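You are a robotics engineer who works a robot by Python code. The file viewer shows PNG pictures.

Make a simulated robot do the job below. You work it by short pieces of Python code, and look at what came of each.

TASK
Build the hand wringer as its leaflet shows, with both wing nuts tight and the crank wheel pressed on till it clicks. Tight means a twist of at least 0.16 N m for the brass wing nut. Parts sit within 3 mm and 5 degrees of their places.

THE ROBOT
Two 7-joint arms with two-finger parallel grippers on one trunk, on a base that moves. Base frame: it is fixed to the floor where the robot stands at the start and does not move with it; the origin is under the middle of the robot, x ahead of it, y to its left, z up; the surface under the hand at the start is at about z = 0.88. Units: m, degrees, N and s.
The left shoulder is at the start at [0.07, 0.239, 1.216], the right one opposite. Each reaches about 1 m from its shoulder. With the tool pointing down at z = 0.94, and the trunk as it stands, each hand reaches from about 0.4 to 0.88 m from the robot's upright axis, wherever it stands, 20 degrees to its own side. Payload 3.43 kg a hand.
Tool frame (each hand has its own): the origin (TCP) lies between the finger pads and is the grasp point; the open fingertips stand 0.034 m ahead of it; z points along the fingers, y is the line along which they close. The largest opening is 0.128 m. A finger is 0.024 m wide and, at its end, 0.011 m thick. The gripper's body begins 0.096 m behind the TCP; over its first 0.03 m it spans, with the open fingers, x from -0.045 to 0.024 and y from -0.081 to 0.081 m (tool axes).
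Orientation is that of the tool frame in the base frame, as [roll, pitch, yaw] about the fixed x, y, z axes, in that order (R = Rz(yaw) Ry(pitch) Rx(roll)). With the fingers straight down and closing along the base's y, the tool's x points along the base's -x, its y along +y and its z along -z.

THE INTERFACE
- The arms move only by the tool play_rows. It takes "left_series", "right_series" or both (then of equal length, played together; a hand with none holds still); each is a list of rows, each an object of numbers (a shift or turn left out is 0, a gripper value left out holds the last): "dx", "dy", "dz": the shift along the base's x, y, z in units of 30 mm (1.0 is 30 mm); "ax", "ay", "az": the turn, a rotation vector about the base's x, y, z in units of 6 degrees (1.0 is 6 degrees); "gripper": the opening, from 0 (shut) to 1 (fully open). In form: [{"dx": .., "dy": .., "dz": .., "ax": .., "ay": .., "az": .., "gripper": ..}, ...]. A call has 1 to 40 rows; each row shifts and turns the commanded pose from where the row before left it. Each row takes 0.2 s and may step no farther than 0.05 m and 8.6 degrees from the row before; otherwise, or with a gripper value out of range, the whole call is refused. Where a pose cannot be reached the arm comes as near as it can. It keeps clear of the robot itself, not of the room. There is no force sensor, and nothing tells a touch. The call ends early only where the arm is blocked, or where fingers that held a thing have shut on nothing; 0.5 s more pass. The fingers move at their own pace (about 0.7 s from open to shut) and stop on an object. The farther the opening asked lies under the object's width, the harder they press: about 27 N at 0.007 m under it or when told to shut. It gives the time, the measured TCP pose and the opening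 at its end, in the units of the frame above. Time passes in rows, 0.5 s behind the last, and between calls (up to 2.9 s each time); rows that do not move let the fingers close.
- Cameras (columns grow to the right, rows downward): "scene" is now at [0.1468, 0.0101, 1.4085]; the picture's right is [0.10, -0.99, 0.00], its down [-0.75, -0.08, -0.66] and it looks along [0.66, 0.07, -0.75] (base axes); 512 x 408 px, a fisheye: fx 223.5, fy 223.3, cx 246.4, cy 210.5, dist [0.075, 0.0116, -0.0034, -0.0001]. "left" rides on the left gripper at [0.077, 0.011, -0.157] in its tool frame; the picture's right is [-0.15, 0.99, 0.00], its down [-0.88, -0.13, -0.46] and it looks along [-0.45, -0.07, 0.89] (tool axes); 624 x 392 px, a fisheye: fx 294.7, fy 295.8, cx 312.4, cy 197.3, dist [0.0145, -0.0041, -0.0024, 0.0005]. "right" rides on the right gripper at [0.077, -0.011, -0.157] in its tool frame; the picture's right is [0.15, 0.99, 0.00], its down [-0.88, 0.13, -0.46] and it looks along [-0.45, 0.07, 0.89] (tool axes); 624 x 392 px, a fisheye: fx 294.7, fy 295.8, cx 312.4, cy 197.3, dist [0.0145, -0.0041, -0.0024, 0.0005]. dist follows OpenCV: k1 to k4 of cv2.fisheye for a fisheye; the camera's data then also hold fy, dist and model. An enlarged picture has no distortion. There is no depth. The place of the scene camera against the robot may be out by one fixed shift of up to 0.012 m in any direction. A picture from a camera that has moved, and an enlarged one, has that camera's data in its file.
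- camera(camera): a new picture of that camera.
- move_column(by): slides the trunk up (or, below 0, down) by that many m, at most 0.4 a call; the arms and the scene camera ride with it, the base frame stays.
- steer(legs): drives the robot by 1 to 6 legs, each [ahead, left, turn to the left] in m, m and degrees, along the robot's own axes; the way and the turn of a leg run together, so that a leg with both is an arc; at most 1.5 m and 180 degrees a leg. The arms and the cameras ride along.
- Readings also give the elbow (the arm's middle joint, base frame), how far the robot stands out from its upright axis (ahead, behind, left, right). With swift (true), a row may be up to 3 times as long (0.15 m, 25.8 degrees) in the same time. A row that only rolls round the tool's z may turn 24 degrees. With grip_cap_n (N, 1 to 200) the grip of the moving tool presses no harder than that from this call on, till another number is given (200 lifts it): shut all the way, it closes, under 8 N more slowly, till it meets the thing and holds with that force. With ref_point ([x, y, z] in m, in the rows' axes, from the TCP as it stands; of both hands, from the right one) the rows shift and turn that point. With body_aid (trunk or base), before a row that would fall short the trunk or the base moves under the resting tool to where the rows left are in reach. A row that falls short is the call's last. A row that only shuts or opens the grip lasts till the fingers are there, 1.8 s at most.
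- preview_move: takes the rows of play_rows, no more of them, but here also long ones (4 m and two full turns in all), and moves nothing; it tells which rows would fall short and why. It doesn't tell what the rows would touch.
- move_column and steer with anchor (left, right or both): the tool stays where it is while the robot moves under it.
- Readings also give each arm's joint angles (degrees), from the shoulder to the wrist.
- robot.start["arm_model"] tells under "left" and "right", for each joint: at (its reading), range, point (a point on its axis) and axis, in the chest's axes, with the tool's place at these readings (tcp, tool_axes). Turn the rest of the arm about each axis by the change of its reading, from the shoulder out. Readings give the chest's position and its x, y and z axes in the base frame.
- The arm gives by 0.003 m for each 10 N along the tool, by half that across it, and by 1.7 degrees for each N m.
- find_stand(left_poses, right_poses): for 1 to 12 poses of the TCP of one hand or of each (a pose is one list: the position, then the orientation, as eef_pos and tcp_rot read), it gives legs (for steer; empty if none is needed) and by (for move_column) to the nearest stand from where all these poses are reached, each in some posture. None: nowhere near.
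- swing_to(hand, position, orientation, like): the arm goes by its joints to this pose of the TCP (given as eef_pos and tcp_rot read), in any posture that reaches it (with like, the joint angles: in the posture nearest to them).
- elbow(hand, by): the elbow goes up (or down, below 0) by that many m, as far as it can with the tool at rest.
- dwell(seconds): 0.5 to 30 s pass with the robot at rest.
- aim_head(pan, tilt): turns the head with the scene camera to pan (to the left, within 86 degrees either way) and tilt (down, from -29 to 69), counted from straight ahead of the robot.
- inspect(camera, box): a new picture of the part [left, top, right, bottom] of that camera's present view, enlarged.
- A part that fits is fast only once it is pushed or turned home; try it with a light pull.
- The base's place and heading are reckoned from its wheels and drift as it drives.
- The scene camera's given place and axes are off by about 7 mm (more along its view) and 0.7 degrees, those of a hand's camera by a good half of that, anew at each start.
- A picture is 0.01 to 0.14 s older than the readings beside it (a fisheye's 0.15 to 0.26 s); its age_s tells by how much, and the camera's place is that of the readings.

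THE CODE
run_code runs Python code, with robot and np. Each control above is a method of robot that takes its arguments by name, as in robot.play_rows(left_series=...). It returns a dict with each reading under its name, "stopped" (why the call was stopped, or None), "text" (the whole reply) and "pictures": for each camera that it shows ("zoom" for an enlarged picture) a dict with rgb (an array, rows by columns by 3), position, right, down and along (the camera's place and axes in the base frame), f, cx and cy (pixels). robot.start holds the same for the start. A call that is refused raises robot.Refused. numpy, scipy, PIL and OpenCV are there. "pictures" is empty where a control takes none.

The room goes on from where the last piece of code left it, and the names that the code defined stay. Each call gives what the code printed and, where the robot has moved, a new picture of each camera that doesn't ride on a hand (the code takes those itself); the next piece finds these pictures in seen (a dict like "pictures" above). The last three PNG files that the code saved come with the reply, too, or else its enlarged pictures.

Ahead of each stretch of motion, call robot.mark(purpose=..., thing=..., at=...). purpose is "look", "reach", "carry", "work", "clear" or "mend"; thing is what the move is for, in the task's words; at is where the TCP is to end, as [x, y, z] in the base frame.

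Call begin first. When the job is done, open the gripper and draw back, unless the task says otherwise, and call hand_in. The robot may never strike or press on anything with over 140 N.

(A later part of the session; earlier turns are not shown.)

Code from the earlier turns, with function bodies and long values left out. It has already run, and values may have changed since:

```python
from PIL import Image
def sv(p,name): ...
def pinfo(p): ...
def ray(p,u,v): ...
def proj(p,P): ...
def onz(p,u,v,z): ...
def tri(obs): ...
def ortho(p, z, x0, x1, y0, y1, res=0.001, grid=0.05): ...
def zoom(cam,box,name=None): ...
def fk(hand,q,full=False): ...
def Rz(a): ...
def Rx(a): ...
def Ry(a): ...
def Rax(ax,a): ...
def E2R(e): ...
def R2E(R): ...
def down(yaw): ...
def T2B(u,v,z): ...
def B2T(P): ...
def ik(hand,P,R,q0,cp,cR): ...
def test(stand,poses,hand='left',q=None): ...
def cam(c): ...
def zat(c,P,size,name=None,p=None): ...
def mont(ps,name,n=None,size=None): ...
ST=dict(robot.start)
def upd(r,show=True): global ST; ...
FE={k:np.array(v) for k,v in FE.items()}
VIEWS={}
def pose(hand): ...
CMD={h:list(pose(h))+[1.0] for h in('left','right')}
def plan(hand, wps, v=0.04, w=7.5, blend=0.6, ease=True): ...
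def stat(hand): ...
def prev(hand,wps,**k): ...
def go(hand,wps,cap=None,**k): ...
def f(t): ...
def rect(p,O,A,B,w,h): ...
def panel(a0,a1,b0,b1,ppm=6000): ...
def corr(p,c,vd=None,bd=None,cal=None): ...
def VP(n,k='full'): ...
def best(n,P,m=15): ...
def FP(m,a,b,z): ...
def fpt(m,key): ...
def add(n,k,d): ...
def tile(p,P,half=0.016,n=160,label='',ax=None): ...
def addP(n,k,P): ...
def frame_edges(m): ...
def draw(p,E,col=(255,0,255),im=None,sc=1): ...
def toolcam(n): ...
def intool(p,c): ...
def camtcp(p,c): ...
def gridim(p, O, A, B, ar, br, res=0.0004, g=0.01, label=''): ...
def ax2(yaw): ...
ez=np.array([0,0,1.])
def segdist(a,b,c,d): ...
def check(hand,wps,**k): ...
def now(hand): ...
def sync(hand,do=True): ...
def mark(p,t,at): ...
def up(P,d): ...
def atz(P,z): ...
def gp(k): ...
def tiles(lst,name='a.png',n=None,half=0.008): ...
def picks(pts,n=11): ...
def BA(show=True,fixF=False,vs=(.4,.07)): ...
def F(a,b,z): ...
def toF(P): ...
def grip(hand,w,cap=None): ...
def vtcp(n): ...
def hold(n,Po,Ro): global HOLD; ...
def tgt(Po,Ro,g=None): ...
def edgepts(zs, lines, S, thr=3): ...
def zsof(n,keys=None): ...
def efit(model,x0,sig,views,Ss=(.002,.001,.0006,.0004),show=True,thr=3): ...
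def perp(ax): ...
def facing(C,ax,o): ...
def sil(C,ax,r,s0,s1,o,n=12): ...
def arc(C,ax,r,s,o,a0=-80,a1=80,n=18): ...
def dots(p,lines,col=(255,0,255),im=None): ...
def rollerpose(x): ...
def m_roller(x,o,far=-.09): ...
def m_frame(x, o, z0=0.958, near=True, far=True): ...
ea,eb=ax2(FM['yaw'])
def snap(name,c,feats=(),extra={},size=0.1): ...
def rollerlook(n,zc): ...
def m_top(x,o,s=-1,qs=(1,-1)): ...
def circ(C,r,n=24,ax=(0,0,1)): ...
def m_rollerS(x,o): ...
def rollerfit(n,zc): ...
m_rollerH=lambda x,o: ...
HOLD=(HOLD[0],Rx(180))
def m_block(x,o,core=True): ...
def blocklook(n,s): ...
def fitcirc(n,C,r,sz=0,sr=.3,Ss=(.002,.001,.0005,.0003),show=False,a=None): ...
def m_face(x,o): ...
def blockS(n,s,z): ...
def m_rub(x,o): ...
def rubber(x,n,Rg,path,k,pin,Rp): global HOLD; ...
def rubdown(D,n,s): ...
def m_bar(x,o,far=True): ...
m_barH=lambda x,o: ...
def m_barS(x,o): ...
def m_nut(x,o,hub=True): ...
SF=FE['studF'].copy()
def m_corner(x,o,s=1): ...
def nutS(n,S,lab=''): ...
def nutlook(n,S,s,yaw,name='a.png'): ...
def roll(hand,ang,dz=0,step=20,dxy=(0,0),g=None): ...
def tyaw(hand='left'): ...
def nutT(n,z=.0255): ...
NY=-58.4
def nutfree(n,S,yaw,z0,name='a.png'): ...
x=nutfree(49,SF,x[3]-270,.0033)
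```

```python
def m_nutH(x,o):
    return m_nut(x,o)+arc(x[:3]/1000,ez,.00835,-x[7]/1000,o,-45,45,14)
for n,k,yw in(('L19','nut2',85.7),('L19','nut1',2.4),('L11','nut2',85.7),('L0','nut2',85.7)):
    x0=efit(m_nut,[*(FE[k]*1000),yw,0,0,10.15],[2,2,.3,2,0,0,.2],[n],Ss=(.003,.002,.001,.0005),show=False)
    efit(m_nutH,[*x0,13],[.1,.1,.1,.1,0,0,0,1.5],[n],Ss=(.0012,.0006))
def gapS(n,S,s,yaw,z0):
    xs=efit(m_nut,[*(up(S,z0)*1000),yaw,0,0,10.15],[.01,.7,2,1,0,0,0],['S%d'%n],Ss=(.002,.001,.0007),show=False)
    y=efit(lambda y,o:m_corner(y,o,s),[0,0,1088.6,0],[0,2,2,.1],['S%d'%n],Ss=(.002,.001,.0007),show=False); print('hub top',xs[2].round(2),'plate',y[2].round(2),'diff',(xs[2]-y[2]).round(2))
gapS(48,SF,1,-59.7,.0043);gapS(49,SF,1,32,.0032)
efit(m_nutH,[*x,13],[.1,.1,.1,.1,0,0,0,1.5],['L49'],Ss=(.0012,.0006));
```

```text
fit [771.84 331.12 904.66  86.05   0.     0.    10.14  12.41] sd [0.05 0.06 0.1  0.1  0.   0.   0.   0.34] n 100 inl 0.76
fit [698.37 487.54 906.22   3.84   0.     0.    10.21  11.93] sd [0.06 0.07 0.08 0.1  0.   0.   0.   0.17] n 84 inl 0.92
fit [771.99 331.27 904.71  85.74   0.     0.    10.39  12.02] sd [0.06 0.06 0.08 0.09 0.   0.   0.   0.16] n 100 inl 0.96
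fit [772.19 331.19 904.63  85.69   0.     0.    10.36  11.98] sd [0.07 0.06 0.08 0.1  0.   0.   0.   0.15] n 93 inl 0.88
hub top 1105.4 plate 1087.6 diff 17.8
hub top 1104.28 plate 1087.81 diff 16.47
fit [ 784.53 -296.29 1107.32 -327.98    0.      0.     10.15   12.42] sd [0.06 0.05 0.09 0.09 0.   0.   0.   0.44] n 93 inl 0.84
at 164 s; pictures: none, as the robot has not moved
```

```python
def rollrows(ang,d=(0,0,0),step=22):
    n=1
    while True:
        wt=np.minimum(1,np.minimum(np.arange(1,n+1),np.arange(n,0,-1))*0.5)
        if wt.sum()*step>=abs(ang)-1e-9: break
        n+=1
    return [{'az':float(ang*w/6),'dx':float(d[0]*w/.03),'dy':float(d[1]*w/.03),'dz':float(d[2]*w/.03)} for w in wt/wt.sum()]
def stroke(w,ang,back,d=(0,0,0)):
    dz=-.00125*ang/360
    rows=[{'gripper':w/.128}]+rollrows(-ang,(0,0,dz))+[{'dz':0},{'gripper':.054/.128}]+rollrows(back,d,23)
    r=upd(robot.play_rows(left_series=rows),False)
    if r['stopped']: print(r['text']); raise RuntimeError('stopped')
    CMD['left']=[CMD['left'][0]+np.array(d)+[0,0,dz],Rz(back-ang)@CMD['left'][1],.054/.128]; stat('left')
stroke(0,270,270,d=(0,0,.0005)); stroke(.034,270,270)
x=nutfree(50,SF,tyaw(),.0013); gapS(50,SF,1,x[3],.0013)
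```

```text
left t 171.0 P [ 0.7843 -0.2938  1.1319] err mm [-0.6  0.9  0.3] rot err [ 0.26  0.15 -0.3 ] w 0.0536 q [83.7, 27.2, -89.7, 61.5, 86.3, -85.2, 105.6] elb z 1.4051 chest [0.0536, 0.0207, 1.4437]
left t 177.9 P [ 0.7832 -0.2933  1.1298] err mm [-1.7  1.4 -0.9] rot err [ 0.38  0.34 -0.  ] w 0.0536 q [83.4, 27.1, -89.2, 61.1, 86.0, -85.4, 105.6] elb z 1.403 chest [0.054, 0.0204, 1.4454]
L50 read-cmd mm [ 0.1  1.  -1.8] [0.34 0.42 0.02]
fit [ 784.75 -295.81 1105.76 -147.76    0.      0.     10.15] sd [0.34 0.15 0.74 0.3  0.   0.   0.  ] n 86 inl 0.74
in tool [ 0.639  -0.8502 24.9498]
fit [ 785.97 -293.93 1102.5  -147.96    0.      0.     10.15] sd [0.01 0.08 0.08 0.49 0.   0.   0.  ] n 70 inl 0.89
scene hub top over stud 1.38
hub top 1102.5 plate 1089.68 diff 12.82
at 178 s; pictures: scene, a.png
```

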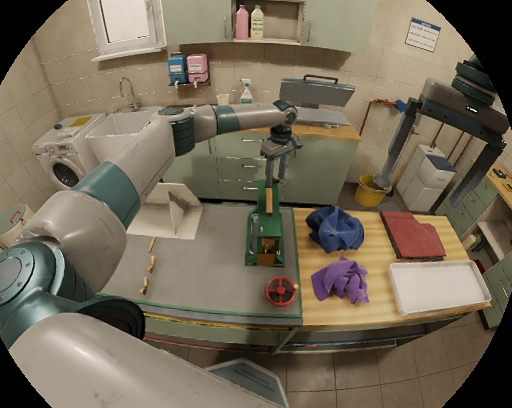

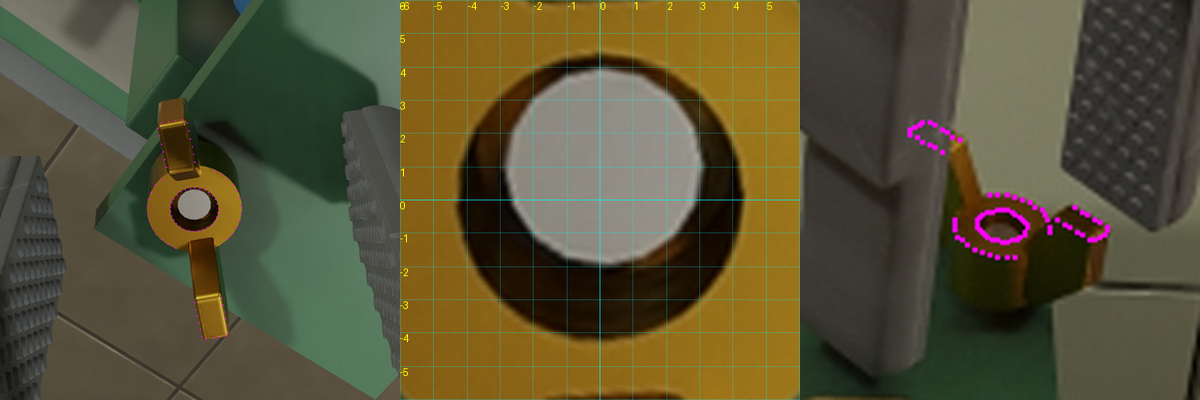

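```python
def relplate(n,S,s,yaw,diff):
    nm='L%d'%n; P,R=vtcp(nm); C=P+R@np.array([0,0,.0252])
    x=efit(m_nut,[*(C*1000),yaw,0,0,10.15],[3,3,0,6,0,0,0],[nm],Ss=(.003,.002,.001,.0005),show=False); d=(toF(x[:3]/1000)-toF(S))*1000
    mc=lambda y,o:m_corner(y,o,s)
    y=efit(mc,[d[0],d[1]+s,x[2]-diff,0],[2,2,0,.5],[nm],Ss=(.0015,.001,.0005),show=False); print(n,'plate-nut',(y[:2]-d[:2]).round(2),'yaw',y[3].round(2)); return dots(VP(nm,'nut'),mc(y,0)+m_nut(x,0))
for df in(17,16): ims=[relplate(47,SF,1,-58.4,df),relplate(48,SF,1,-59.7,df)]
mont(ims,'a.png',size=350)
```

```text
47 plate-nut [-0.86  1.97] yaw -0.12
48 plate-nut [-0.43  1.67] yaw 0.29
47 plate-nut [-0.68  1.69] yaw -0.11
48 plate-nut [-0.86  1.45] yaw 0.29
at 178 s; pictures: a.png
```

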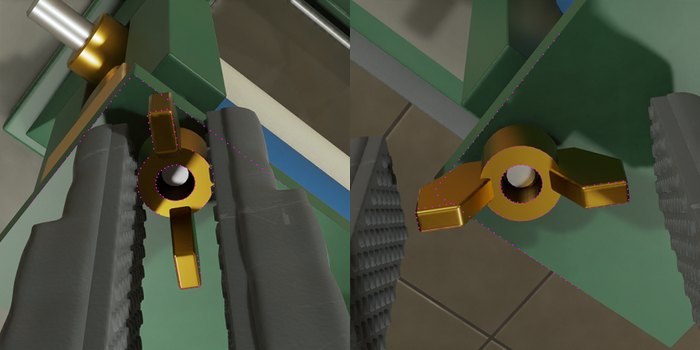

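```python
def nutangle(n,save=True):
    C=CMD['left'][0]+CMD['left'][1]@np.array([0,0,.0255])
    v=snap('L%d'%n,'left',[],{'nut':(up(C,-.003),.07)}); q=intool(v['z']['nut'],'left')
    im=gridim(q,[0,0,.015],[0,1,0],[1,0,0],(-.024,.024),(.024,-.024),res=.00015,g=0); a=np.array(im).astype(float)
    m=(a[...,0]>1.5*a[...,2]+6)&(a[...,0]>0.9*a[...,1]); N=m.shape[0]; X,Y=np.meshgrid(np.linspace(24,-24,N),np.linspace(-24,24,N),indexing='ij'); r=np.hypot(X,Y)
    k1=m&(r>16)&(r<20)&(X>0);k2=m&(r>15)&(r<20)&(X<0)
    ang=-np.degrees(np.arctan2(Y[k1].mean()-Y[k2].mean(),X[k1].mean()-X[k2].mean())) if k1.sum()>50 and k2.sum()>50 else np.nan
    print('nut lags hand by',round(ang,1)); NIM.append(im); return ang
NIM=[]
grip('left',0,cap=10)
roll('left',-135,dz=-.0005,step=18); a1=nutangle(51)
if abs(a1)<6:
    roll('left',-135,dz=-.0005,step=18); a1=nutangle(52)
mont(NIM,'a.png')
```

```text
left t 181.3 P [ 0.7832 -0.2936  1.1297] err mm [-1.7  1.1 -1. ] rot err [ 0.04  0.14 -0.  ] w 0.0163 q [83.2, 27.5, -88.9, 61.8, 85.7, -85.1, 106.0] elb z 1.4039 chest [0.0537, 0.0201, 1.4454]
left t 183.6 P [ 0.7846 -0.2934  1.1292] err mm [-0.3  1.3 -1. ] rot err [ 0.05 -0.22 -0.5 ] w 0.0162 q [84.6, 27.6, -91.8, 62.2, 87.4, -83.7, -29.1] elb z 1.4079 chest [0.0548, 0.0216, 1.444]
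L51 read-cmd mm [ 1.4  2.1 -1. ] [-0.01 -0.14 -0.37]
nut lags hand by 1.5
left t 185.9 P [ 0.7839 -0.2928  1.1286] err mm [-1.   1.9 -1.1] rot err [ 0.04  0.14 -0.4 ] w 0.0156 q [84.5, 27.5, -92.0, 61.8, 87.8, -83.6, -164.4] elb z 1.409 chest [0.0546, 0.0202, 1.4459]
L52 read-cmd mm [ 0.3  2.5 -1.2] [ 0.09  0.1  -0.36]
nut lags hand by 13.0
at 186 s; pictures: scene, a.png
```

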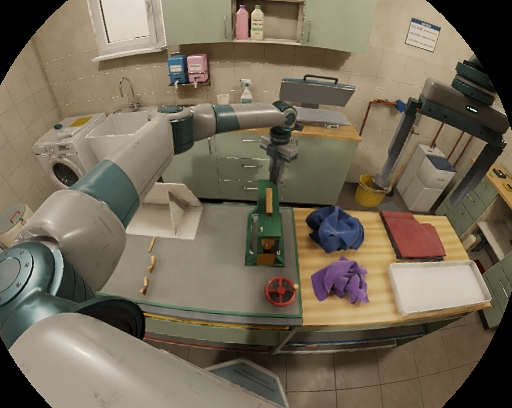

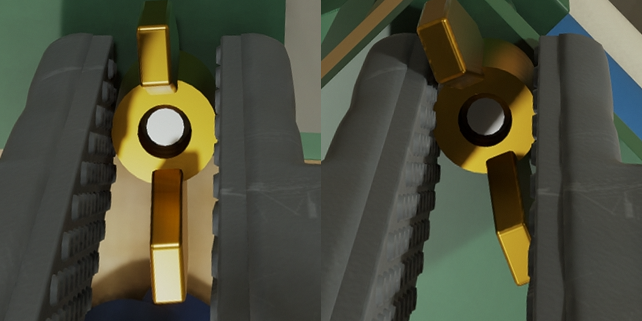

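```python
grip('left',.054)
roll('left',200,step=23,dxy=(0,.0005))
x=nutfree(53,SF,tyaw(),.0005)
def barS(n):
    vs=snap('S%d'%n,'scene',[],{'near':(F(-.113,0,1.09),.11),'far':(F(.113,0,1.09),.11),'mid':(F(0,0,1.1),.11)})
    return efit(m_barS,[-.37,0,1088.6,0,0,0,134.8],[.5,2,2,1,2,3,0],['S%d'%n],Ss=(.003,.002,.001,.0007))
xs=barS(53); efit(m_barS,[-.37,0,1088.6,0,0,0,134.8],[.5,2,2,1,2,3,0],['S38'],Ss=(.003,.002,.001,.0007))
mont([VIEWS['S53']['z'][k] for k in('near','far')],'b.png',size=400)
```

```text
left t 186.6 P [ 0.7844 -0.2927  1.1281] err mm [-0.5  2.  -1.6] rot err [ 0.07  0.27 -0.4 ] w 0.0545 q [84.5, 27.5, -92.0, 61.8, 87.8, -83.6, -164.4] elb z 1.409 chest [0.0542, 0.0205, 1.4458]
left t 189.0 P [ 0.7836 -0.2924  1.1285] err mm [-1.3  1.8 -1.2] rot err [ 0.08 -0.06 -0.3 ] w 0.0545 q [83.5, 27.6, -89.8, 62.3, 85.9, -84.7, 36.2] elb z 1.4013 chest [0.0541, 0.0204, 1.4456]
L53 read-cmd mm [-0.6  2.7 -1.3] [ 0.08 -0.13 -0.12]
fit [ 785.37 -295.49 1105.1   142.92    0.      0.     10.15] sd [0.26 0.27 0.75 0.29 0.   0.   0.  ] n 85 inl 0.84
in tool [-1.1709 -0.6423 24.608 ]
fit [ 785.97 -293.95 1101.65  141.12    0.      0.     10.15] sd [0.01 0.07 0.08 0.3  0.   0.   0.  ] n 73 inl 0.68
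scene hub top over stud 0.52
fit [  -0.08    0.28 1087.88    0.09    0.03    1.44  134.8 ] sd [0.37 0.06 0.4  0.03 0.06 0.22 0.  ] n 139 inl 0.71
fit [  -0.08    0.15 1088.07    0.12    0.04    1.59  134.8 ] sd [0.36 0.06 0.39 0.03 0.05 0.2  0.  ] n 136 inl 0.83
at 189 s; pictures: scene, a.png, b.png
```

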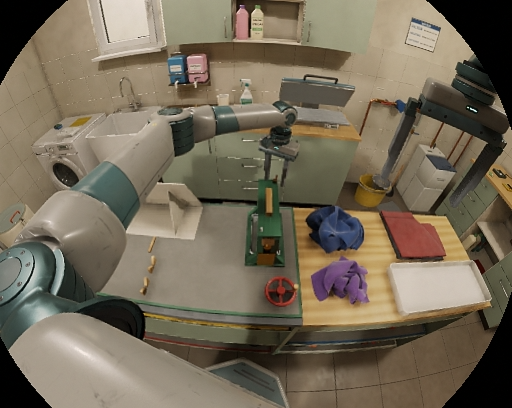

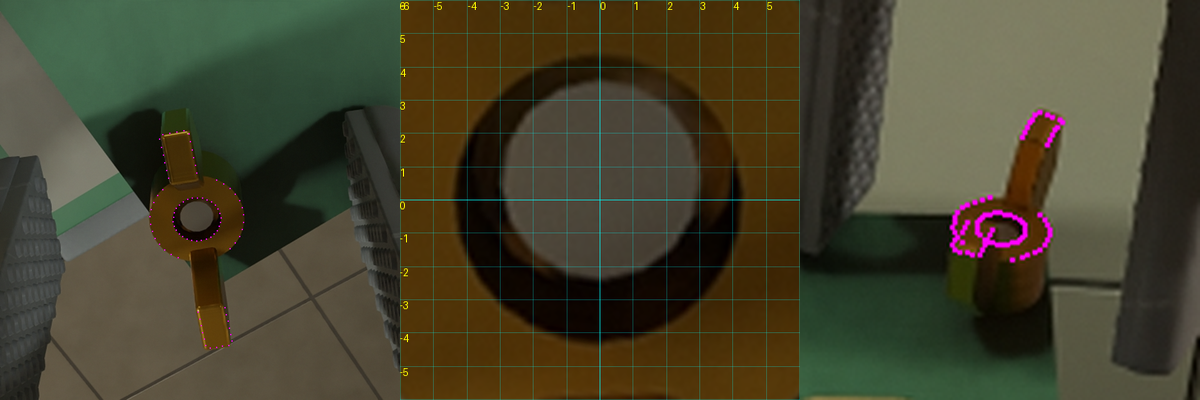

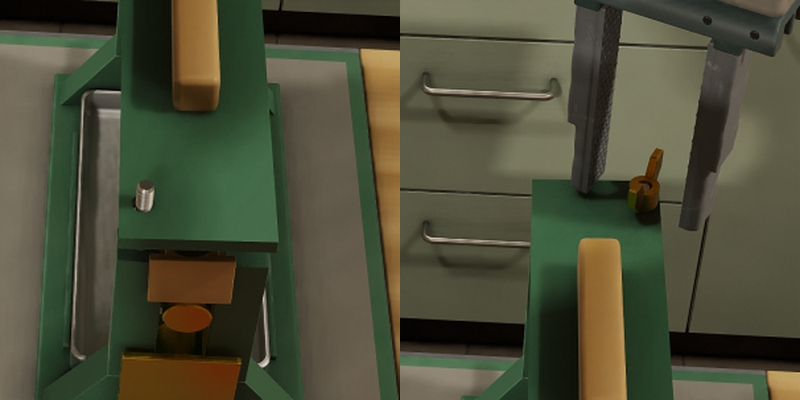

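```python
efit(m_barS,[0,0,1114.5,0,0,0,134.8],[.5,2,2,1,2,3,0],['S35'],Ss=(.003,.002,.001,.0007))
NIM=[]
grip('left',0,cap=18); a0=nutangle(54)
n=55
for i in range(5):
    roll('left',-38,dz=-.0001,step=14); a1=nutangle(n); n+=1
    if not abs(a1-a0)<6: break
mont(NIM,'a.png')
```

```text
fit [   0.1     0.6  1115.34    0.01   -0.25   -0.22  134.8 ] sd [0.4  0.06 0.41 0.04 0.05 0.2  0.  ] n 131 inl 0.61
left t 190.9 P [ 0.7841 -0.2933  1.1263] err mm [-0.8  0.9 -3.4] rot err [ 0.13  0.15 -0.3 ] w 0.016 q [83.4, 27.4, -89.7, 61.8, 86.1, -84.8, 35.9] elb z 1.3992 chest [0.0546, 0.02, 1.4456]
L54 read-cmd mm [-0.8  0.5 -2.3] [ 0.12  0.11 -0.2 ]
nut lags hand by -2.8
left t 192.2 P [ 0.7846 -0.2929  1.1262] err mm [-0.3  1.3 -3.4] rot err [-0.06  0.29 -0.2 ] w 0.0159 q [83.7, 27.6, -90.2, 62.0, 86.6, -84.3, -2.2] elb z 1.4013 chest [0.0539, 0.0194, 1.4442]
L55 read-cmd mm [-0.6  1.8 -2.2] [-0.02  0.29 -0.26]
nut lags hand by -0.8
left t 193.6 P [ 0.7847 -0.2922  1.129 ] err mm [-0.2  2.  -0.5] rot err [-0.13 -0.27 -0.2 ] w 0.0155 q [84.2, 27.9, -91.6, 62.6, 87.0, -83.5, -39.7] elb z 1.405 chest [0.0554, 0.0208, 1.4458]
L56 read-cmd mm [ 1.9  3.4 -2.6] [-0.09 -0.28 -0.17]
nut lags hand by 19.7
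at 194 s; pictures: scene, a.png
```

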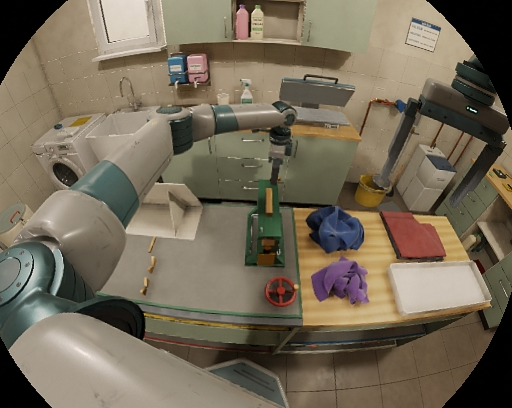

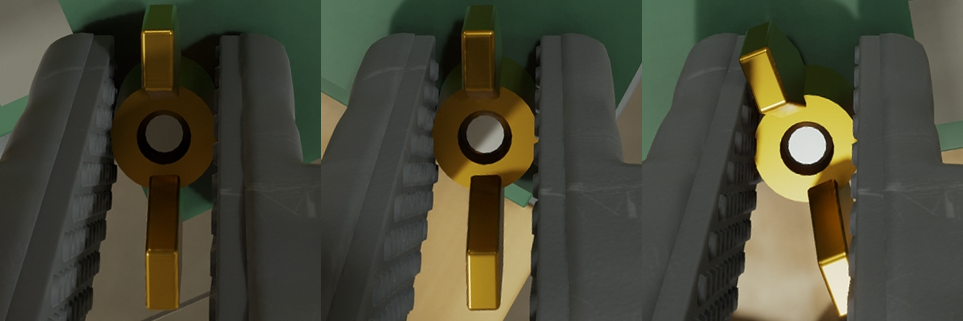

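```python
def nutyaw(n,lag):
    nm='L%d'%n; P,R=vtcp(nm); C=P+R@np.array([0,0,.025]); ty=np.degrees(np.arctan2(R[1,0],R[0,0]))
    x=efit(m_nut,[*(C*1000),ty+lag,0,0,10.15],[3,3,.5,3,0,0,0],[nm],Ss=(.002,.001,.0005),show=False); print('nut yaw',x[3].round(1),'lag',(x[3]-ty).round(1)); return x[3]-ty
NIM=[]; nutyaw(56,20)
grip('left',0,cap=12)
roll('left',-14,step=7); a1=nutangle(57)
mont(NIM,'a.png')
```

```text
nut yaw 85.7 lag 21.4
left t 194.2 P [ 0.7846 -0.2922  1.129 ] err mm [-0.3  2.  -0.5] rot err [ 0.05 -0.36 -0.1 ] w 0.0156 q [84.3, 27.9, -91.6, 62.8, 86.8, -83.4, -39.5] elb z 1.405 chest [0.0554, 0.0208, 1.4459]
left t 195.5 P [ 0.7846 -0.2927  1.129 ] err mm [-0.3  1.5 -0.5] rot err [-0.18 -0.37  0.2 ] w 0.0163 q [84.0, 27.8, -91.1, 62.6, 86.6, -83.7, -53.3] elb z 1.4044 chest [0.0552, 0.0207, 1.4459]
L57 read-cmd mm [ 1.4  3.7 -2.7] [-0.15 -0.3   0.31]
nut lags hand by 7.0
at 195 s; pictures: scene, a.png
```

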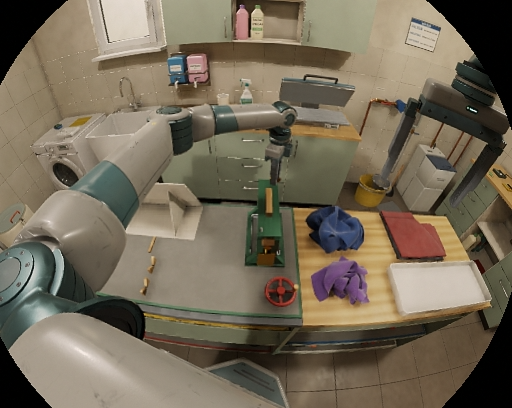

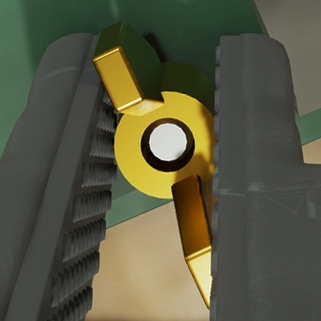

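```python
nutyaw(57,25)
roll('left',-12,step=7); a1=nutangle(58); nutyaw(58,25+(ST['left_gripper_width']-.0163)*1900)
mont(NIM,'a.png')
```

```text
nut yaw 74.9 lag 24.6
left t 196.9 P [ 0.7843 -0.2925  1.129 ] err mm [-0.6  1.7 -0.5] rot err [-0.02 -0.14  1.  ] w 0.022 q [83.8, 27.7, -90.7, 62.1, 86.5, -84.1, -64.8] elb z 1.407 chest [0.0551, 0.0209, 1.4467]
L58 read-cmd mm [ 1.   3.  -1.8] [ 0.09 -0.08  1.05]
nut lags hand by 24.9
nut yaw 74.1 lag 35.8
at 197 s; pictures: scene, a.png
```

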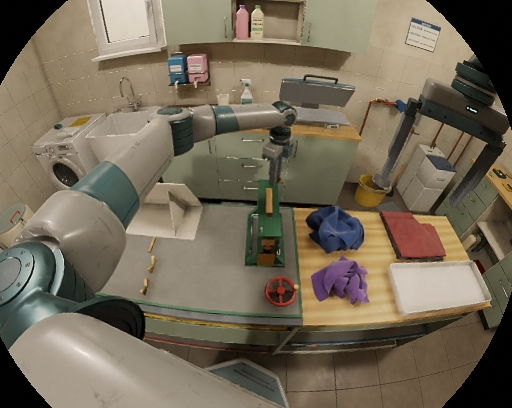

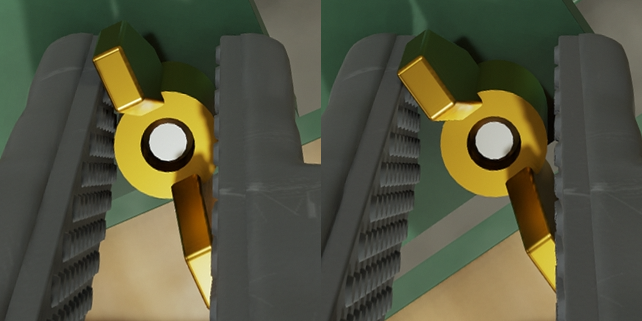

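```python
P=CMD['left'][0].copy()
mark('clear','wing nut',up(P,.05)); grip('left',.04,cap=200)
a1=nutangle(59); nutyaw(59,36)
G=atz(FE['nut1'],.931); Rg=down(183.5)
W=[(up(P,.05),),(F(-.10,.2,1.17),down(95)),(F(-.19,.55,1.07),down(165),.032),(up(G,.085),Rg),(up(G,.04),)]
k=dict(v=[.025,.045,.045,.04,.02],blend=.5,w=8.3)
check('left',W,**k)
mark('reach','wing nut',G); go('left',W,**k)
v=snap('L60','left',['nut1'],size=.06)
x=efit(m_nut,[*(atz(FE['nut1'],.9055)*1000),183.5,0,0,10.15],[3,3,.7,3,0,0,0],['L60'],Ss=(.004,.003,.002,.001,.0005))
xs=barS(60)
mont([v['full'],dots(VP('L60','nut1'),m_nut(x,0)),VIEWS['S60']['z']['near'],VIEWS['S60']['z']['far']],'a.png',size=440)
```

```text
left t 197.7 P [ 0.7854 -0.293   1.1281] err mm [ 0.5  1.2 -1.4] rot err [ 0.   0.  -0.3] w 0.04 q [83.8, 27.6, -90.6, 61.9, 86.6, -84.1, -66.2] elb z 1.4008 chest [0.0548, 0.0208, 1.4468]
L59 read-cmd mm [ 0.9  2.9 -2.5] [ 0.15 -0.07 -0.17]
nut lags hand by 30.5
nut yaw 75.8 lag 37.5
model: ikerr 0.0 card 0.209 studs 0.274 q [  79.  106. -126.   88.   96.  -44.   23.] elbow [0.465 0.536 1.447] qmin [  75.   27. -126.   61.   78.  -88.  -67.] qmax [ 87. 112. -90. 130.  96. -44.  35.]
26 rows; every row is in reach
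left t 204.0 P [0.6991 0.4892 0.9675] err mm [ 0.8  1.6 -3.5] rot err [ 0.2   0.01 -0.1 ] w 0.0312 q [79.9, 106.9, -125.6, 88.9, 95.0, -44.8, 23.6] elb z 1.442 chest [0.0517, 0.0242, 1.4447]
L60 read-cmd mm [-1.4  2.4 -3.3] [ 0.07  0.09 -0.07]
fit [699.69 486.13 906.07 182.89   0.     0.    10.15] sd [0.24 0.05 0.62 0.25 0.   0.   0.  ] n 86 inl 0.9
fit [  -0.21    0.39 1088.05    0.07    0.02    1.4   134.8 ] sd [0.36 0.06 0.39 0.03 0.05 0.23 0.  ] n 134 inl 0.81
at 204 s; pictures: scene, a.png
```

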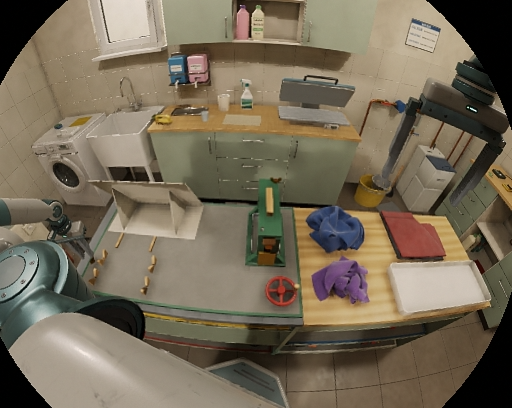

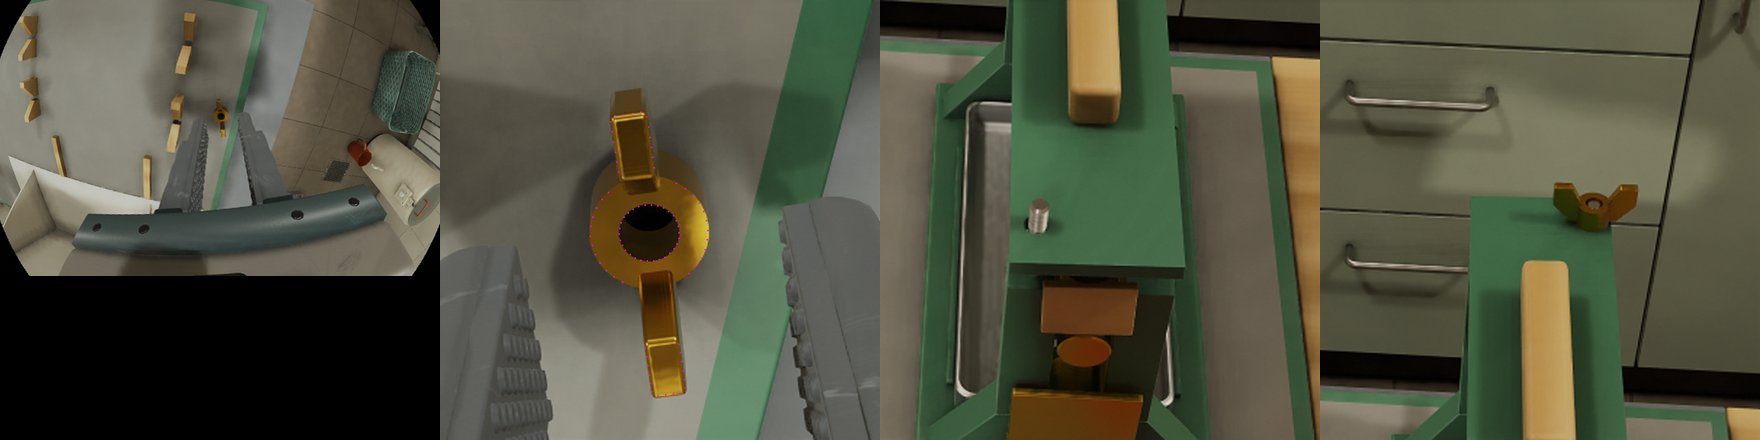

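```python
CMD['left'][0]=CMD['left'][0]+np.array([0,.0015,-.0028])
v=snap('L61','left',['nut1'],size=.06)
x=efit(m_nut,x+np.r_[0,1.5,-2,0,0,0,0],[3,3,1.5,3,0,0,0],['L61'],Ss=(.003,.002,.001,.0005))
Rg=down(x[3]); G=up(x[:3]/1000,.026)-Rg@np.array([.0006,0,0])
mark('reach','wing nut',G); go('left',[(up(G,.014),Rg),(G,)],v=.014,blend=.3)
v=snap('L62','left',['nut1'],size=.06)
x=efit(m_nut,x,[2,2,1,3,0,0,0],['L62'],Ss=(.003,.002,.001,.0005)); hold('L62',x[:3]/1000,Rz(x[3]))
dots(VP('L62','nut1'),m_nut(x,0)).resize((300,300)).save('a.png')
```

```text
L61 read-cmd mm [-1.4  0.9 -0.5] [ 0.07  0.09 -0.07]
fit [698.97 487.69 905.16 182.86   0.     0.    10.15] sd [0.36 0.05 0.89 0.24 0.   0.   0.  ] n 86 inl 0.95
left t 205.3 P [0.6993 0.4893 0.9321] err mm [-0.3  1.6  0.9] rot err [0.19 0.21 0.04] w 0.0312 q [75.2, 101.1, -130.5, 84.9, 101.8, -35.9, 20.9] elb z 1.4398 chest [0.0527, 0.0241, 1.4456]
L62 read-cmd mm [-2.3  2.4  0.4] [0.25 0.2  0.11]
fit [697.62 488.37 903.91 182.73   0.     0.    10.15] sd [0.35 0.05 0.76 0.26 0.   0.   0.  ] n 86 inl 0.83
in tool [ 1.9171  0.7453 27.2519] [180.     0.     0.12]
at 205 s; pictures: scene, a.png
```

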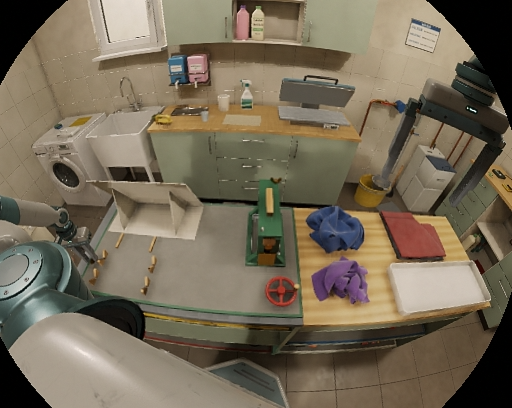

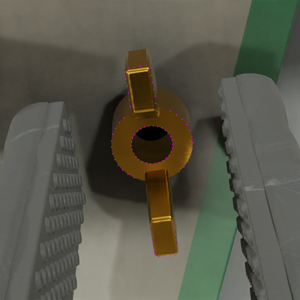

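```python
P=CMD['left'][0]+CMD['left'][1]@np.array([.001,.0005,.0014])
go('left',[(P,)],v=.01); grip('left',0)
v=snap('L63','left',['nut1'],size=.06)
x=efit(m_nut,x,[2,2,1,3,0,0,0],['L63'],Ss=(.003,.002,.001,.0005)); hold('L63',x[:3]/1000,Rz(x[3]))
assert abs(ST['left_gripper_width']-.0158)<.0015
C0=CMD['left'][0]; SN=FE['studN'].copy()
W=[(up(C0,.06),),tgt(F(-.15,.42,1.08),Rz(198)),tgt(atz(SN,1.155)+.06*eb,Rz(222)),tgt(atz(SN,1.148),Rz(222))]
k=dict(v=[.025,.045,.045,.025],blend=.5,w=8.3)
check('left',W,**k)
mark('carry','wing nut',tgt(up(SN,.006),Rz(222))[0]); go('left',W,**k)
def nuthover(n,S,s,y0=(0,0),Ss=(.004,.002,.001,.0005)):
    C=CMD['left'][0]+CMD['left'][1]@HOLD[0]
    v=snap('L%d'%n,'left',[],{'nut':((C+up(S,-.012))/2,.075)})
    x=efit(m_nut,[*(C*1000),tyaw(),0,0,10.15],[2,2,.3,3,1,1,0],['L%d'%n],Ss=(.002,.001,.0005),show=False); print('nut',toF(x[:3]/1000)*1000-toF(S)*1000,x[3:6])
    mc=lambda y,o:m_corner(y,o,s)
    y=efit(mc,[*y0,1088,0],[2,2,0,.3],['L%d'%n],Ss=Ss)
    vs=snap('S%d'%n,'scene',[],{'nut':(up(S,.015),.08)})
    mont([dots(VP('L%d'%n,'nut'),m_nut(x,0)+mc(y,0)),Image.fromarray(vs['z']['nut']['rgb'][128:384,128:384]),gridim(VP('L%d'%n,'nut'),S,eb,ea,(.01,-.01),(.01,-.01),res=.00005,g=.002)],'a.png',size=401); return x,y
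x,y=nuthover(64,SN,-1)
```

```text
left t 205.9 P [0.6986 0.4889 0.932 ] err mm [0.1 0.7 2.2] rot err [0.19 0.11 0.04] w 0.0312 q [73.2, 100.8, -129.3, 85.0, 102.3, -35.1, 20.8] elb z 1.4468 chest [0.0525, 0.0242, 1.4459]
left t 206.5 P [0.6968 0.4893 0.9314] err mm [-1.7  1.1  1.6] rot err [ 0.19  0.21 -0.36] w 0.0163 q [73.2, 100.7, -129.4, 84.9, 102.5, -35.1, 20.1] elb z 1.4468 chest [0.0523, 0.0243, 1.4459]
L63 read-cmd mm [-1.1  0.8  2.2] [ 0.17  0.25 -0.38]
fit [699.1  488.31 903.8  182.94   0.     0.    10.15] sd [0.34 0.05 0.7  0.25 0.   0.   0.  ] n 85 inl 0.82
in tool [-0.5604  0.1132 25.9594] [180.     0.    -0.09]
model: ikerr 0.0 card 0.204 studs 0.309 q [ 86.  42. -90. 115.  86. -88. 156.] elbow [0.687 0.137 1.421] qmin [  72.   42. -128.   85.   79.  -89.   21.] qmax [ 86. 108. -90. 131. 102. -36. 156.]
21 rows; every row is in reach
left t 211.2 P [ 0.5783 -0.182   1.1762] err mm [0.4 1.3 2.2] rot err [-0.07  0.07 -0.31] w 0.0163 q [85.5, 42.9, -88.2, 116.9, 86.3, -90.2, 156.7] elb z 1.4147 chest [0.0529, 0.0214, 1.4396]
L64 read-cmd mm [-0.1 -0.2  1.9] [-0.11  0.11 -0.3 ]
nut [-0.0955 -0.1096 46.884 ] [-137.9953   -0.3582    0.1178]
fit [  -1.87   -2.14 1088.      0.14] sd [0.09 0.08 0.   0.23] n 37 inl 0.95
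at 211 s; pictures: scene, a.png
```

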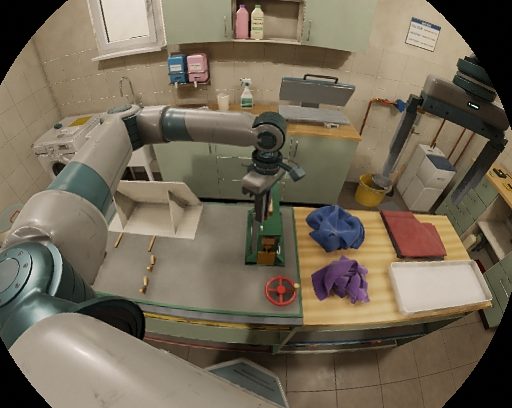

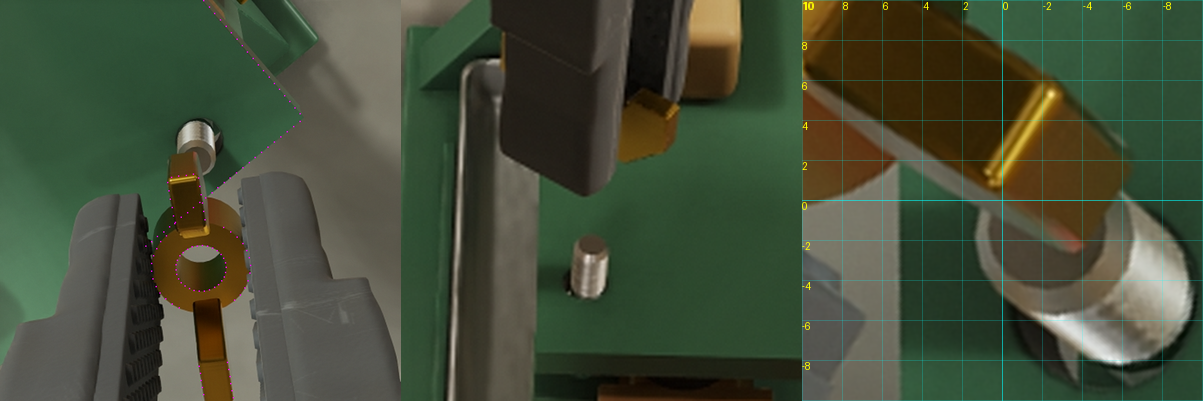

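```python
CMD['left'][0]=up(CMD['left'][0],.0015)
P=CMD['left'][0]-.0009*ea-.0016*eb
go('left',[(up(P,-.012),),(up(P,-.032),)],v=.012,blend=.3)
x,y=nuthover(65,SN,-1,(-1.6,-1.7),Ss=(.002,.001,.0005))
```

```text
left t 212.6 P [ 0.5769 -0.185   1.1447] err mm [ 0.3 -0.4  1.2] rot err [-0.13  0.15 -0.31] w 0.0163 q [82.5, 42.3, -89.4, 116.1, 82.9, -88.3, 156.6] elb z 1.3968 chest [0.0529, 0.0217, 1.4396]
L65 read-cmd mm [ 1.2 -0.3  1.4] [-0.04  0.23 -0.23]
nut [-0.9947 -1.688  16.3578] [-138.0036   -0.658     0.0583]
fit [  -2.11   -2.54 1088.      0.16] sd [0.09 0.22 0.   0.26] n 23 inl 1.0
at 213 s; pictures: scene, a.png
```

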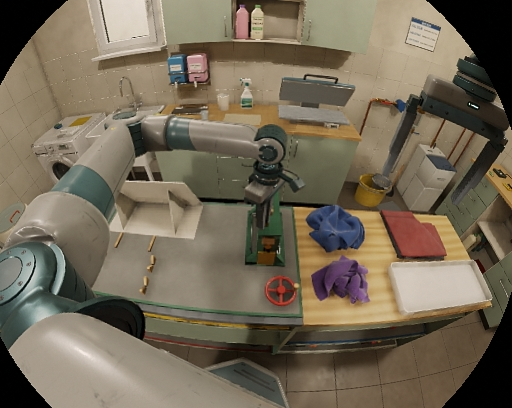

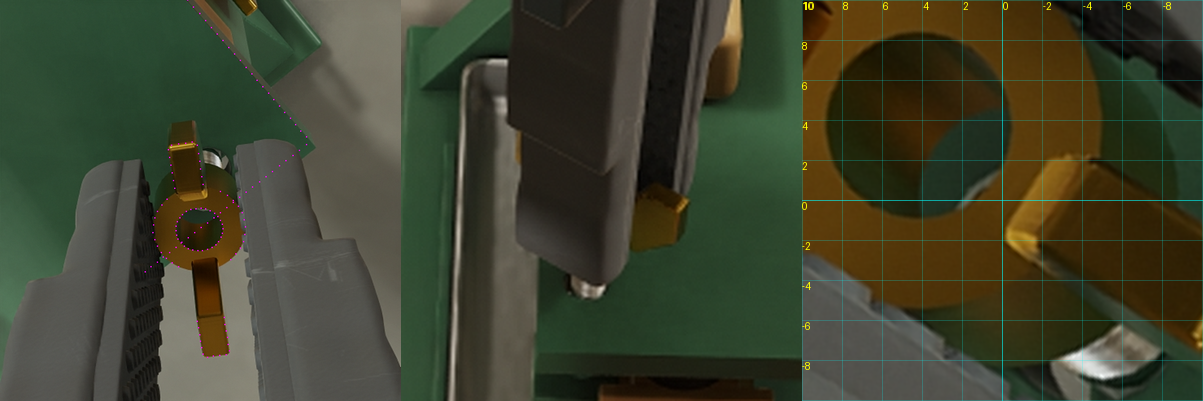

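```python
P=CMD['left'][0]-.0003*ea+.0002*eb
go('left',[(up(P,-.0125),)],v=.004)
v=snap('L66','left',[],{'nut':(up(SN,.003),.07)}); vs=snap('S66','scene',[],{'nut':(up(SN,.005),.08)})
mont([nutT(65),nutT(66),vs['z']['nut']],'a.png')
```

```text
left t 213.7 P [ 0.576  -0.1836  1.1377] err mm [-0.3  0.7  6.7] rot err [-0.13  0.15 -0.31] w 0.0163 q [81.6, 42.3, -89.7, 115.9, 82.0, -87.7, 156.6] elb z 1.3911 chest [0.0527, 0.0235, 1.4401]
L66 read-cmd mm [ 0.1 -0.1  5. ] [-0.1   0.02 -0.3 ]
at 214 s; pictures: scene, a.png
```

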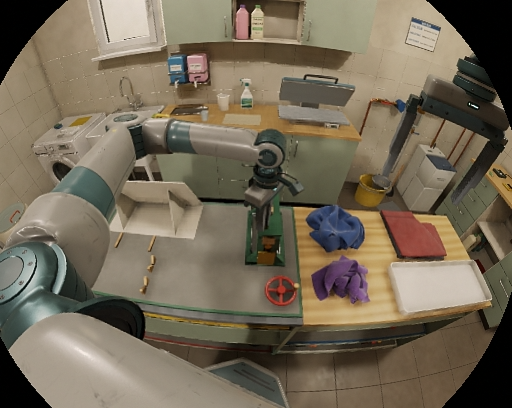

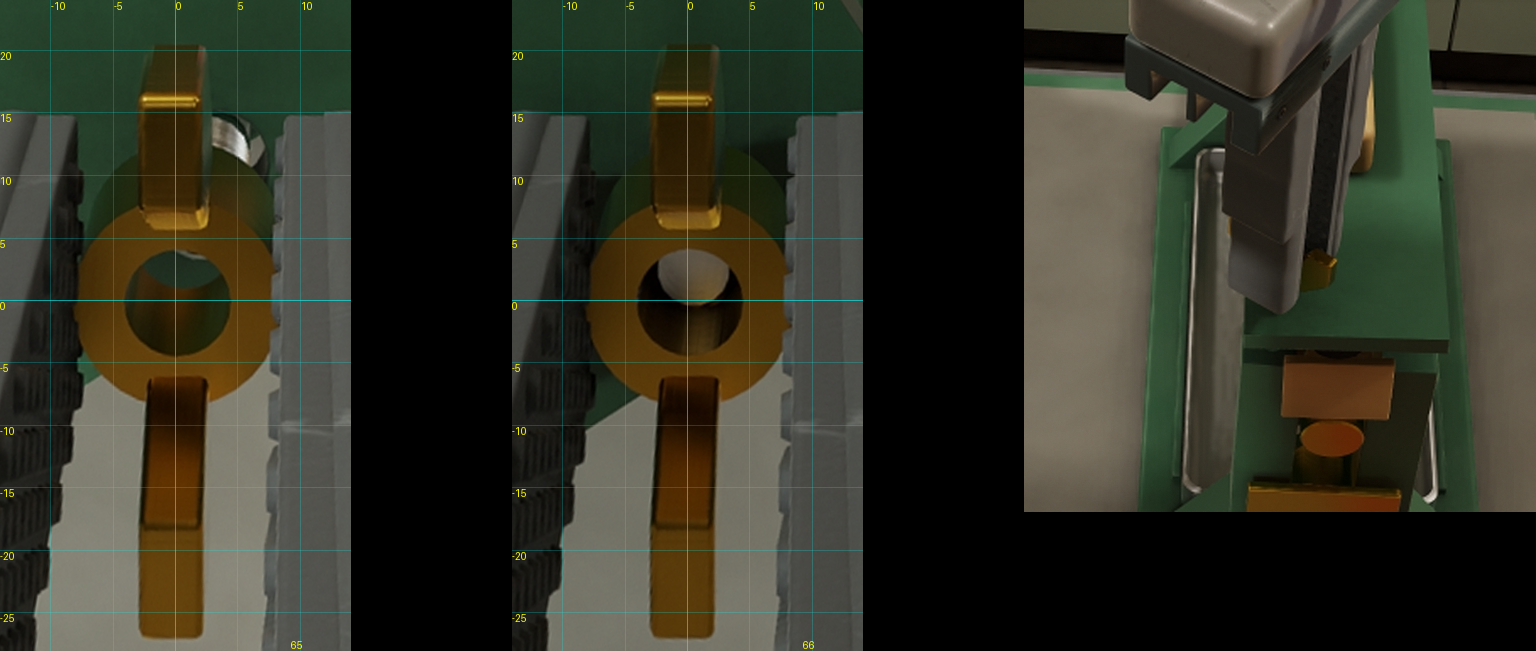

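```python
mark('work','wing nut',up(CMD['left'][0],-.001))
roll('left',-318,dz=.0018,step=20)
grip('left',.054)
roll('left',270,step=23)
x=nutfree(67,SN,222-318,.0045)
```

```text
left t 217.6 P [ 0.5763 -0.1846  1.1349] err mm [-0.  -0.3  2.1] rot err [-0.22 -0.18 -0.41] w 0.0163 q [91.4, 41.6, -102.2, 116.3, 85.4, -79.3, -160.2] elb z 1.4401 chest [0.0532, 0.0224, 1.4364]
left t 218.8 P [ 0.576  -0.1839  1.1341] err mm [-0.3  0.4  1.3] rot err [ 0.04  0.4  -0.31] w 0.0539 q [91.1, 41.7, -102.2, 115.9, 85.8, -79.1, -160.7] elb z 1.4378 chest [0.0534, 0.0224, 1.4365]
left t 221.8 P [ 0.5753 -0.1838  1.1344] err mm [-1.   0.5  1.6] rot err [ 0.12  0.19 -0.21] w 0.0539 q [83.5, 42.3, -92.6, 116.1, 82.5, -85.9, 109.1] elb z 1.402 chest [0.0529, 0.0225, 1.44]
L67 read-cmd mm [-0.7 -0.3 -1.3] [ 0.07  0.09 -0.14]
fit [ 577.45 -184.46 1108.47  -94.98    0.      0.     10.15] sd [0.29 0.09 0.61 0.28 0.   0.   0.  ] n 86 inl 0.92
in tool [-1.1235 -0.0339 24.2907]
fit [ 578.22 -182.99 1105.84  -95.65    0.      0.     10.15] sd [0.01 0.08 0.08 0.36 0.   0.   0.  ] n 82 inl 0.71
scene hub top over stud 4.72
at 222 s; pictures: scene, a.png
```

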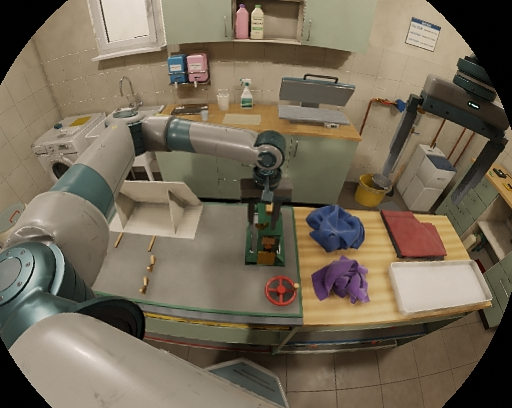

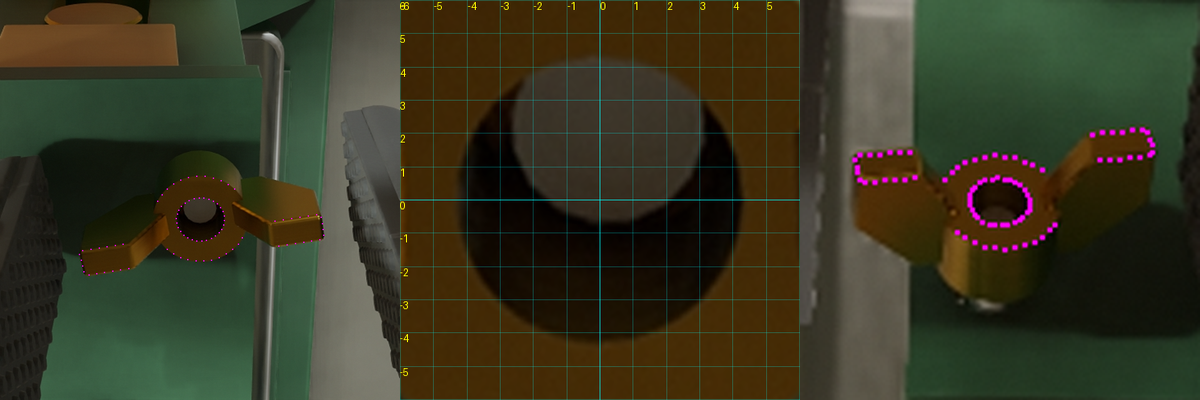

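```python
stroke(.034,270,270,d=up(CMD['left'][1]@np.array([-.0007,0,0]),.0012)); stroke(0,270,270,d=(0,0,.0005)); stroke(.034,270,270,d=(0,0,.0003))
x=nutfree(68,SN,tyaw(),.0018)
```

```text
left t 228.8 P [ 0.5767 -0.1832  1.1337] err mm [-0.3  1.2  0.7] rot err [ 0.31  0.07 -0.31] w 0.0539 q [83.1, 42.3, -92.1, 115.9, 82.4, -86.4, 108.8] elb z 1.3969 chest [0.053, 0.0224, 1.4405]
left t 235.9 P [ 0.577  -0.1846  1.1321] err mm [-0.  -0.2 -0.5] rot err [ 0.02  0.2  -0.31] w 0.0539 q [82.9, 42.3, -92.0, 115.7, 82.3, -86.2, 108.5] elb z 1.3982 chest [0.053, 0.0225, 1.4405]
left t 242.8 P [ 0.5765 -0.1842  1.1295] err mm [-0.5  0.2 -2.4] rot err [ 0.19 -0.12 -0.11] w 0.0539 q [83.4, 42.1, -92.9, 115.8, 82.2, -85.7, 109.1] elb z 1.3975 chest [0.0529, 0.0224, 1.4401]
L68 read-cmd mm [-1.2  1.2 -2.4] [ 0.2  -0.05 -0.09]
fit [ 576.46 -183.63 1107.03  175.29    0.      0.     10.15] sd [0.31 0.08 0.65 0.25 0.   0.   0.  ] n 84 inl 0.87
in tool [ 0.6536  0.6832 24.9141]
fit [ 578.22 -183.09 1102.9   174.97    0.      0.     10.15] sd [0.01 0.06 0.11 0.27 0.   0.   0.  ] n 85 inl 0.72
scene hub top over stud 1.77
at 243 s; pictures: scene, a.png
```

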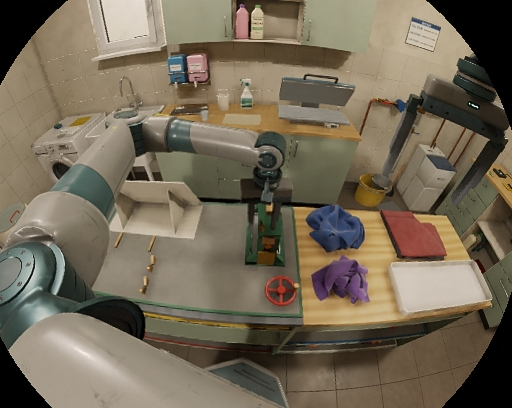

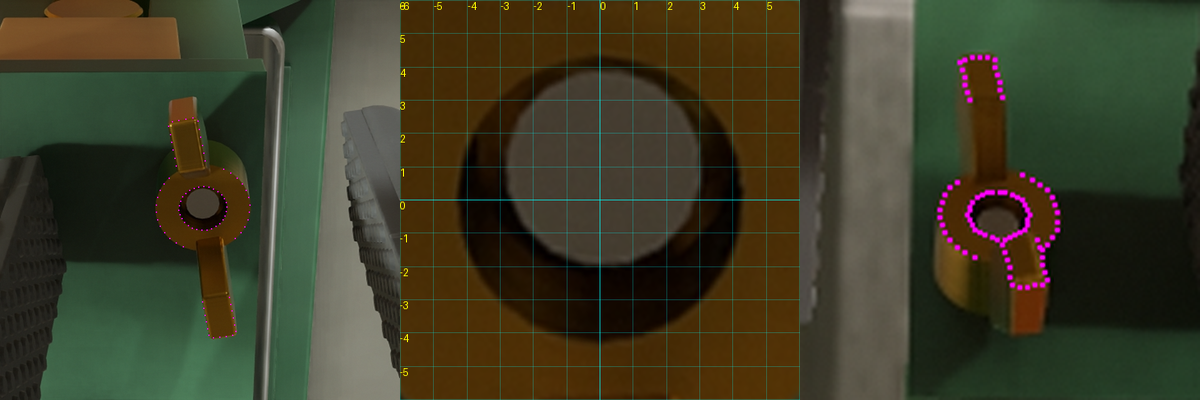

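```python
NIM=[]
grip('left',0,cap=12)
roll('left',-180,step=18); a1=nutangle(69)
if abs(a1)<15 and ST['left_gripper_width']<.017:
    grip('left',.054); roll('left',180,dz=.0005,step=23); grip('left',0)
    roll('left',-150,step=14); a1=nutangle(70); nutyaw(70,23+max(0,ST['left_gripper_width']-.016)*1900)
mont(NIM,'a.png')
```

```text
left t 245.2 P [ 0.5766 -0.1831  1.1305] err mm [-0.4  1.3 -1.4] rot err [ 0.29 -0.13 -0.11] w 0.0164 q [83.4, 42.1, -92.8, 115.8, 82.2, -85.9, 109.1] elb z 1.3975 chest [0.0528, 0.0227, 1.4401]
left t 247.9 P [ 0.5771 -0.1836  1.1308] err mm [ 0.1  0.8 -1.1] rot err [ 0.11  0.09 -0.51] w 0.0163 q [88.3, 42.0, -99.2, 116.2, 84.0, -81.3, -70.6] elb z 1.4235 chest [0.053, 0.0203, 1.437]
L69 read-cmd mm [ 1.2  1.4 -2.5] [ 0.08  0.   -0.42]
nut lags hand by 1.3
left t 248.4 P [ 0.575  -0.1838  1.131 ] err mm [-2.   0.6 -0.9] rot err [ 0.11  0.09 -0.61] w 0.0541 q [88.4, 42.0, -99.1, 116.2, 84.2, -81.4, -70.6] elb z 1.4238 chest [0.0527, 0.0211, 1.4387]
left t 250.7 P [ 0.5764 -0.1831  1.1308] err mm [-0.6  1.3 -1.6] rot err [ 0.11  0.09 -0.31] w 0.0541 q [83.5, 42.3, -92.8, 116.0, 82.5, -85.7, 108.8] elb z 1.4018 chest [0.0543, 0.0206, 1.4395]
left t 253.1 P [ 0.5759 -0.1834  1.1309] err mm [-1.1  1.  -1.5] rot err [ 0.22  0.18 -0.31] w 0.0164 q [83.4, 42.3, -92.7, 115.8, 82.6, -85.8, 108.7] elb z 1.3981 chest [0.054, 0.0208, 1.4395]
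left t 256.1 P [ 0.5762 -0.1835  1.1304] err mm [-0.8  0.9 -2. ] rot err [ 0.27  0.12 -0.11] w 0.0155 q [86.4, 41.8, -98.0, 115.7, 82.8, -82.0, -40.4] elb z 1.423 chest [0.0541, 0.0219, 1.4484]
L70 read-cmd mm [ 0.4 -0.1 -2. ] [ 0.25  0.07 -0.03]
nut lags hand by 5.5
nut yaw 48.2 lag 24.3
at 256 s; pictures: scene, a.png
```

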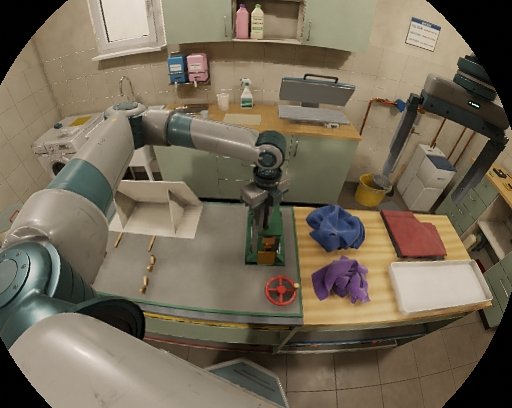

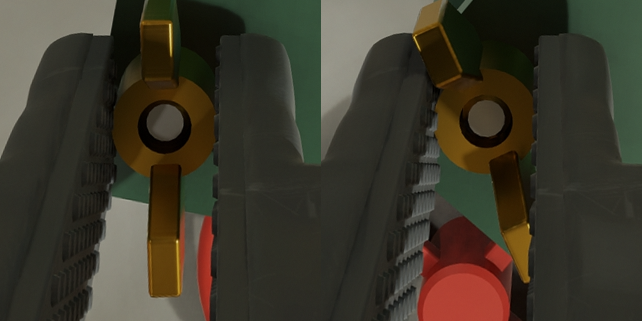

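```python
n=71
for i in range(4):
    roll('left',-16,step=8)
    if ST['left_gripper_width']>.019: break
NIM=[]; nutangle(n); nutyaw(n,24.5+max(0,ST['left_gripper_width']-.016)*1900)
mont(NIM,'a.png')
```

```text
left t 257.3 P [ 0.5768 -0.183   1.1304] err mm [-0.2  1.4 -2. ] rot err [-0.03  0.2   0.79] w 0.02 q [86.5, 42.1, -98.1, 115.7, 82.9, -81.6, -55.8] elb z 1.4205 chest [0.054, 0.0217, 1.448]
L71 read-cmd mm [ 0.8  1.3 -2.5] [-0.12  0.16  0.7 ]
nut lags hand by 10.2
nut yaw 40.9 lag 33.0
at 257 s; pictures: scene, a.png
```

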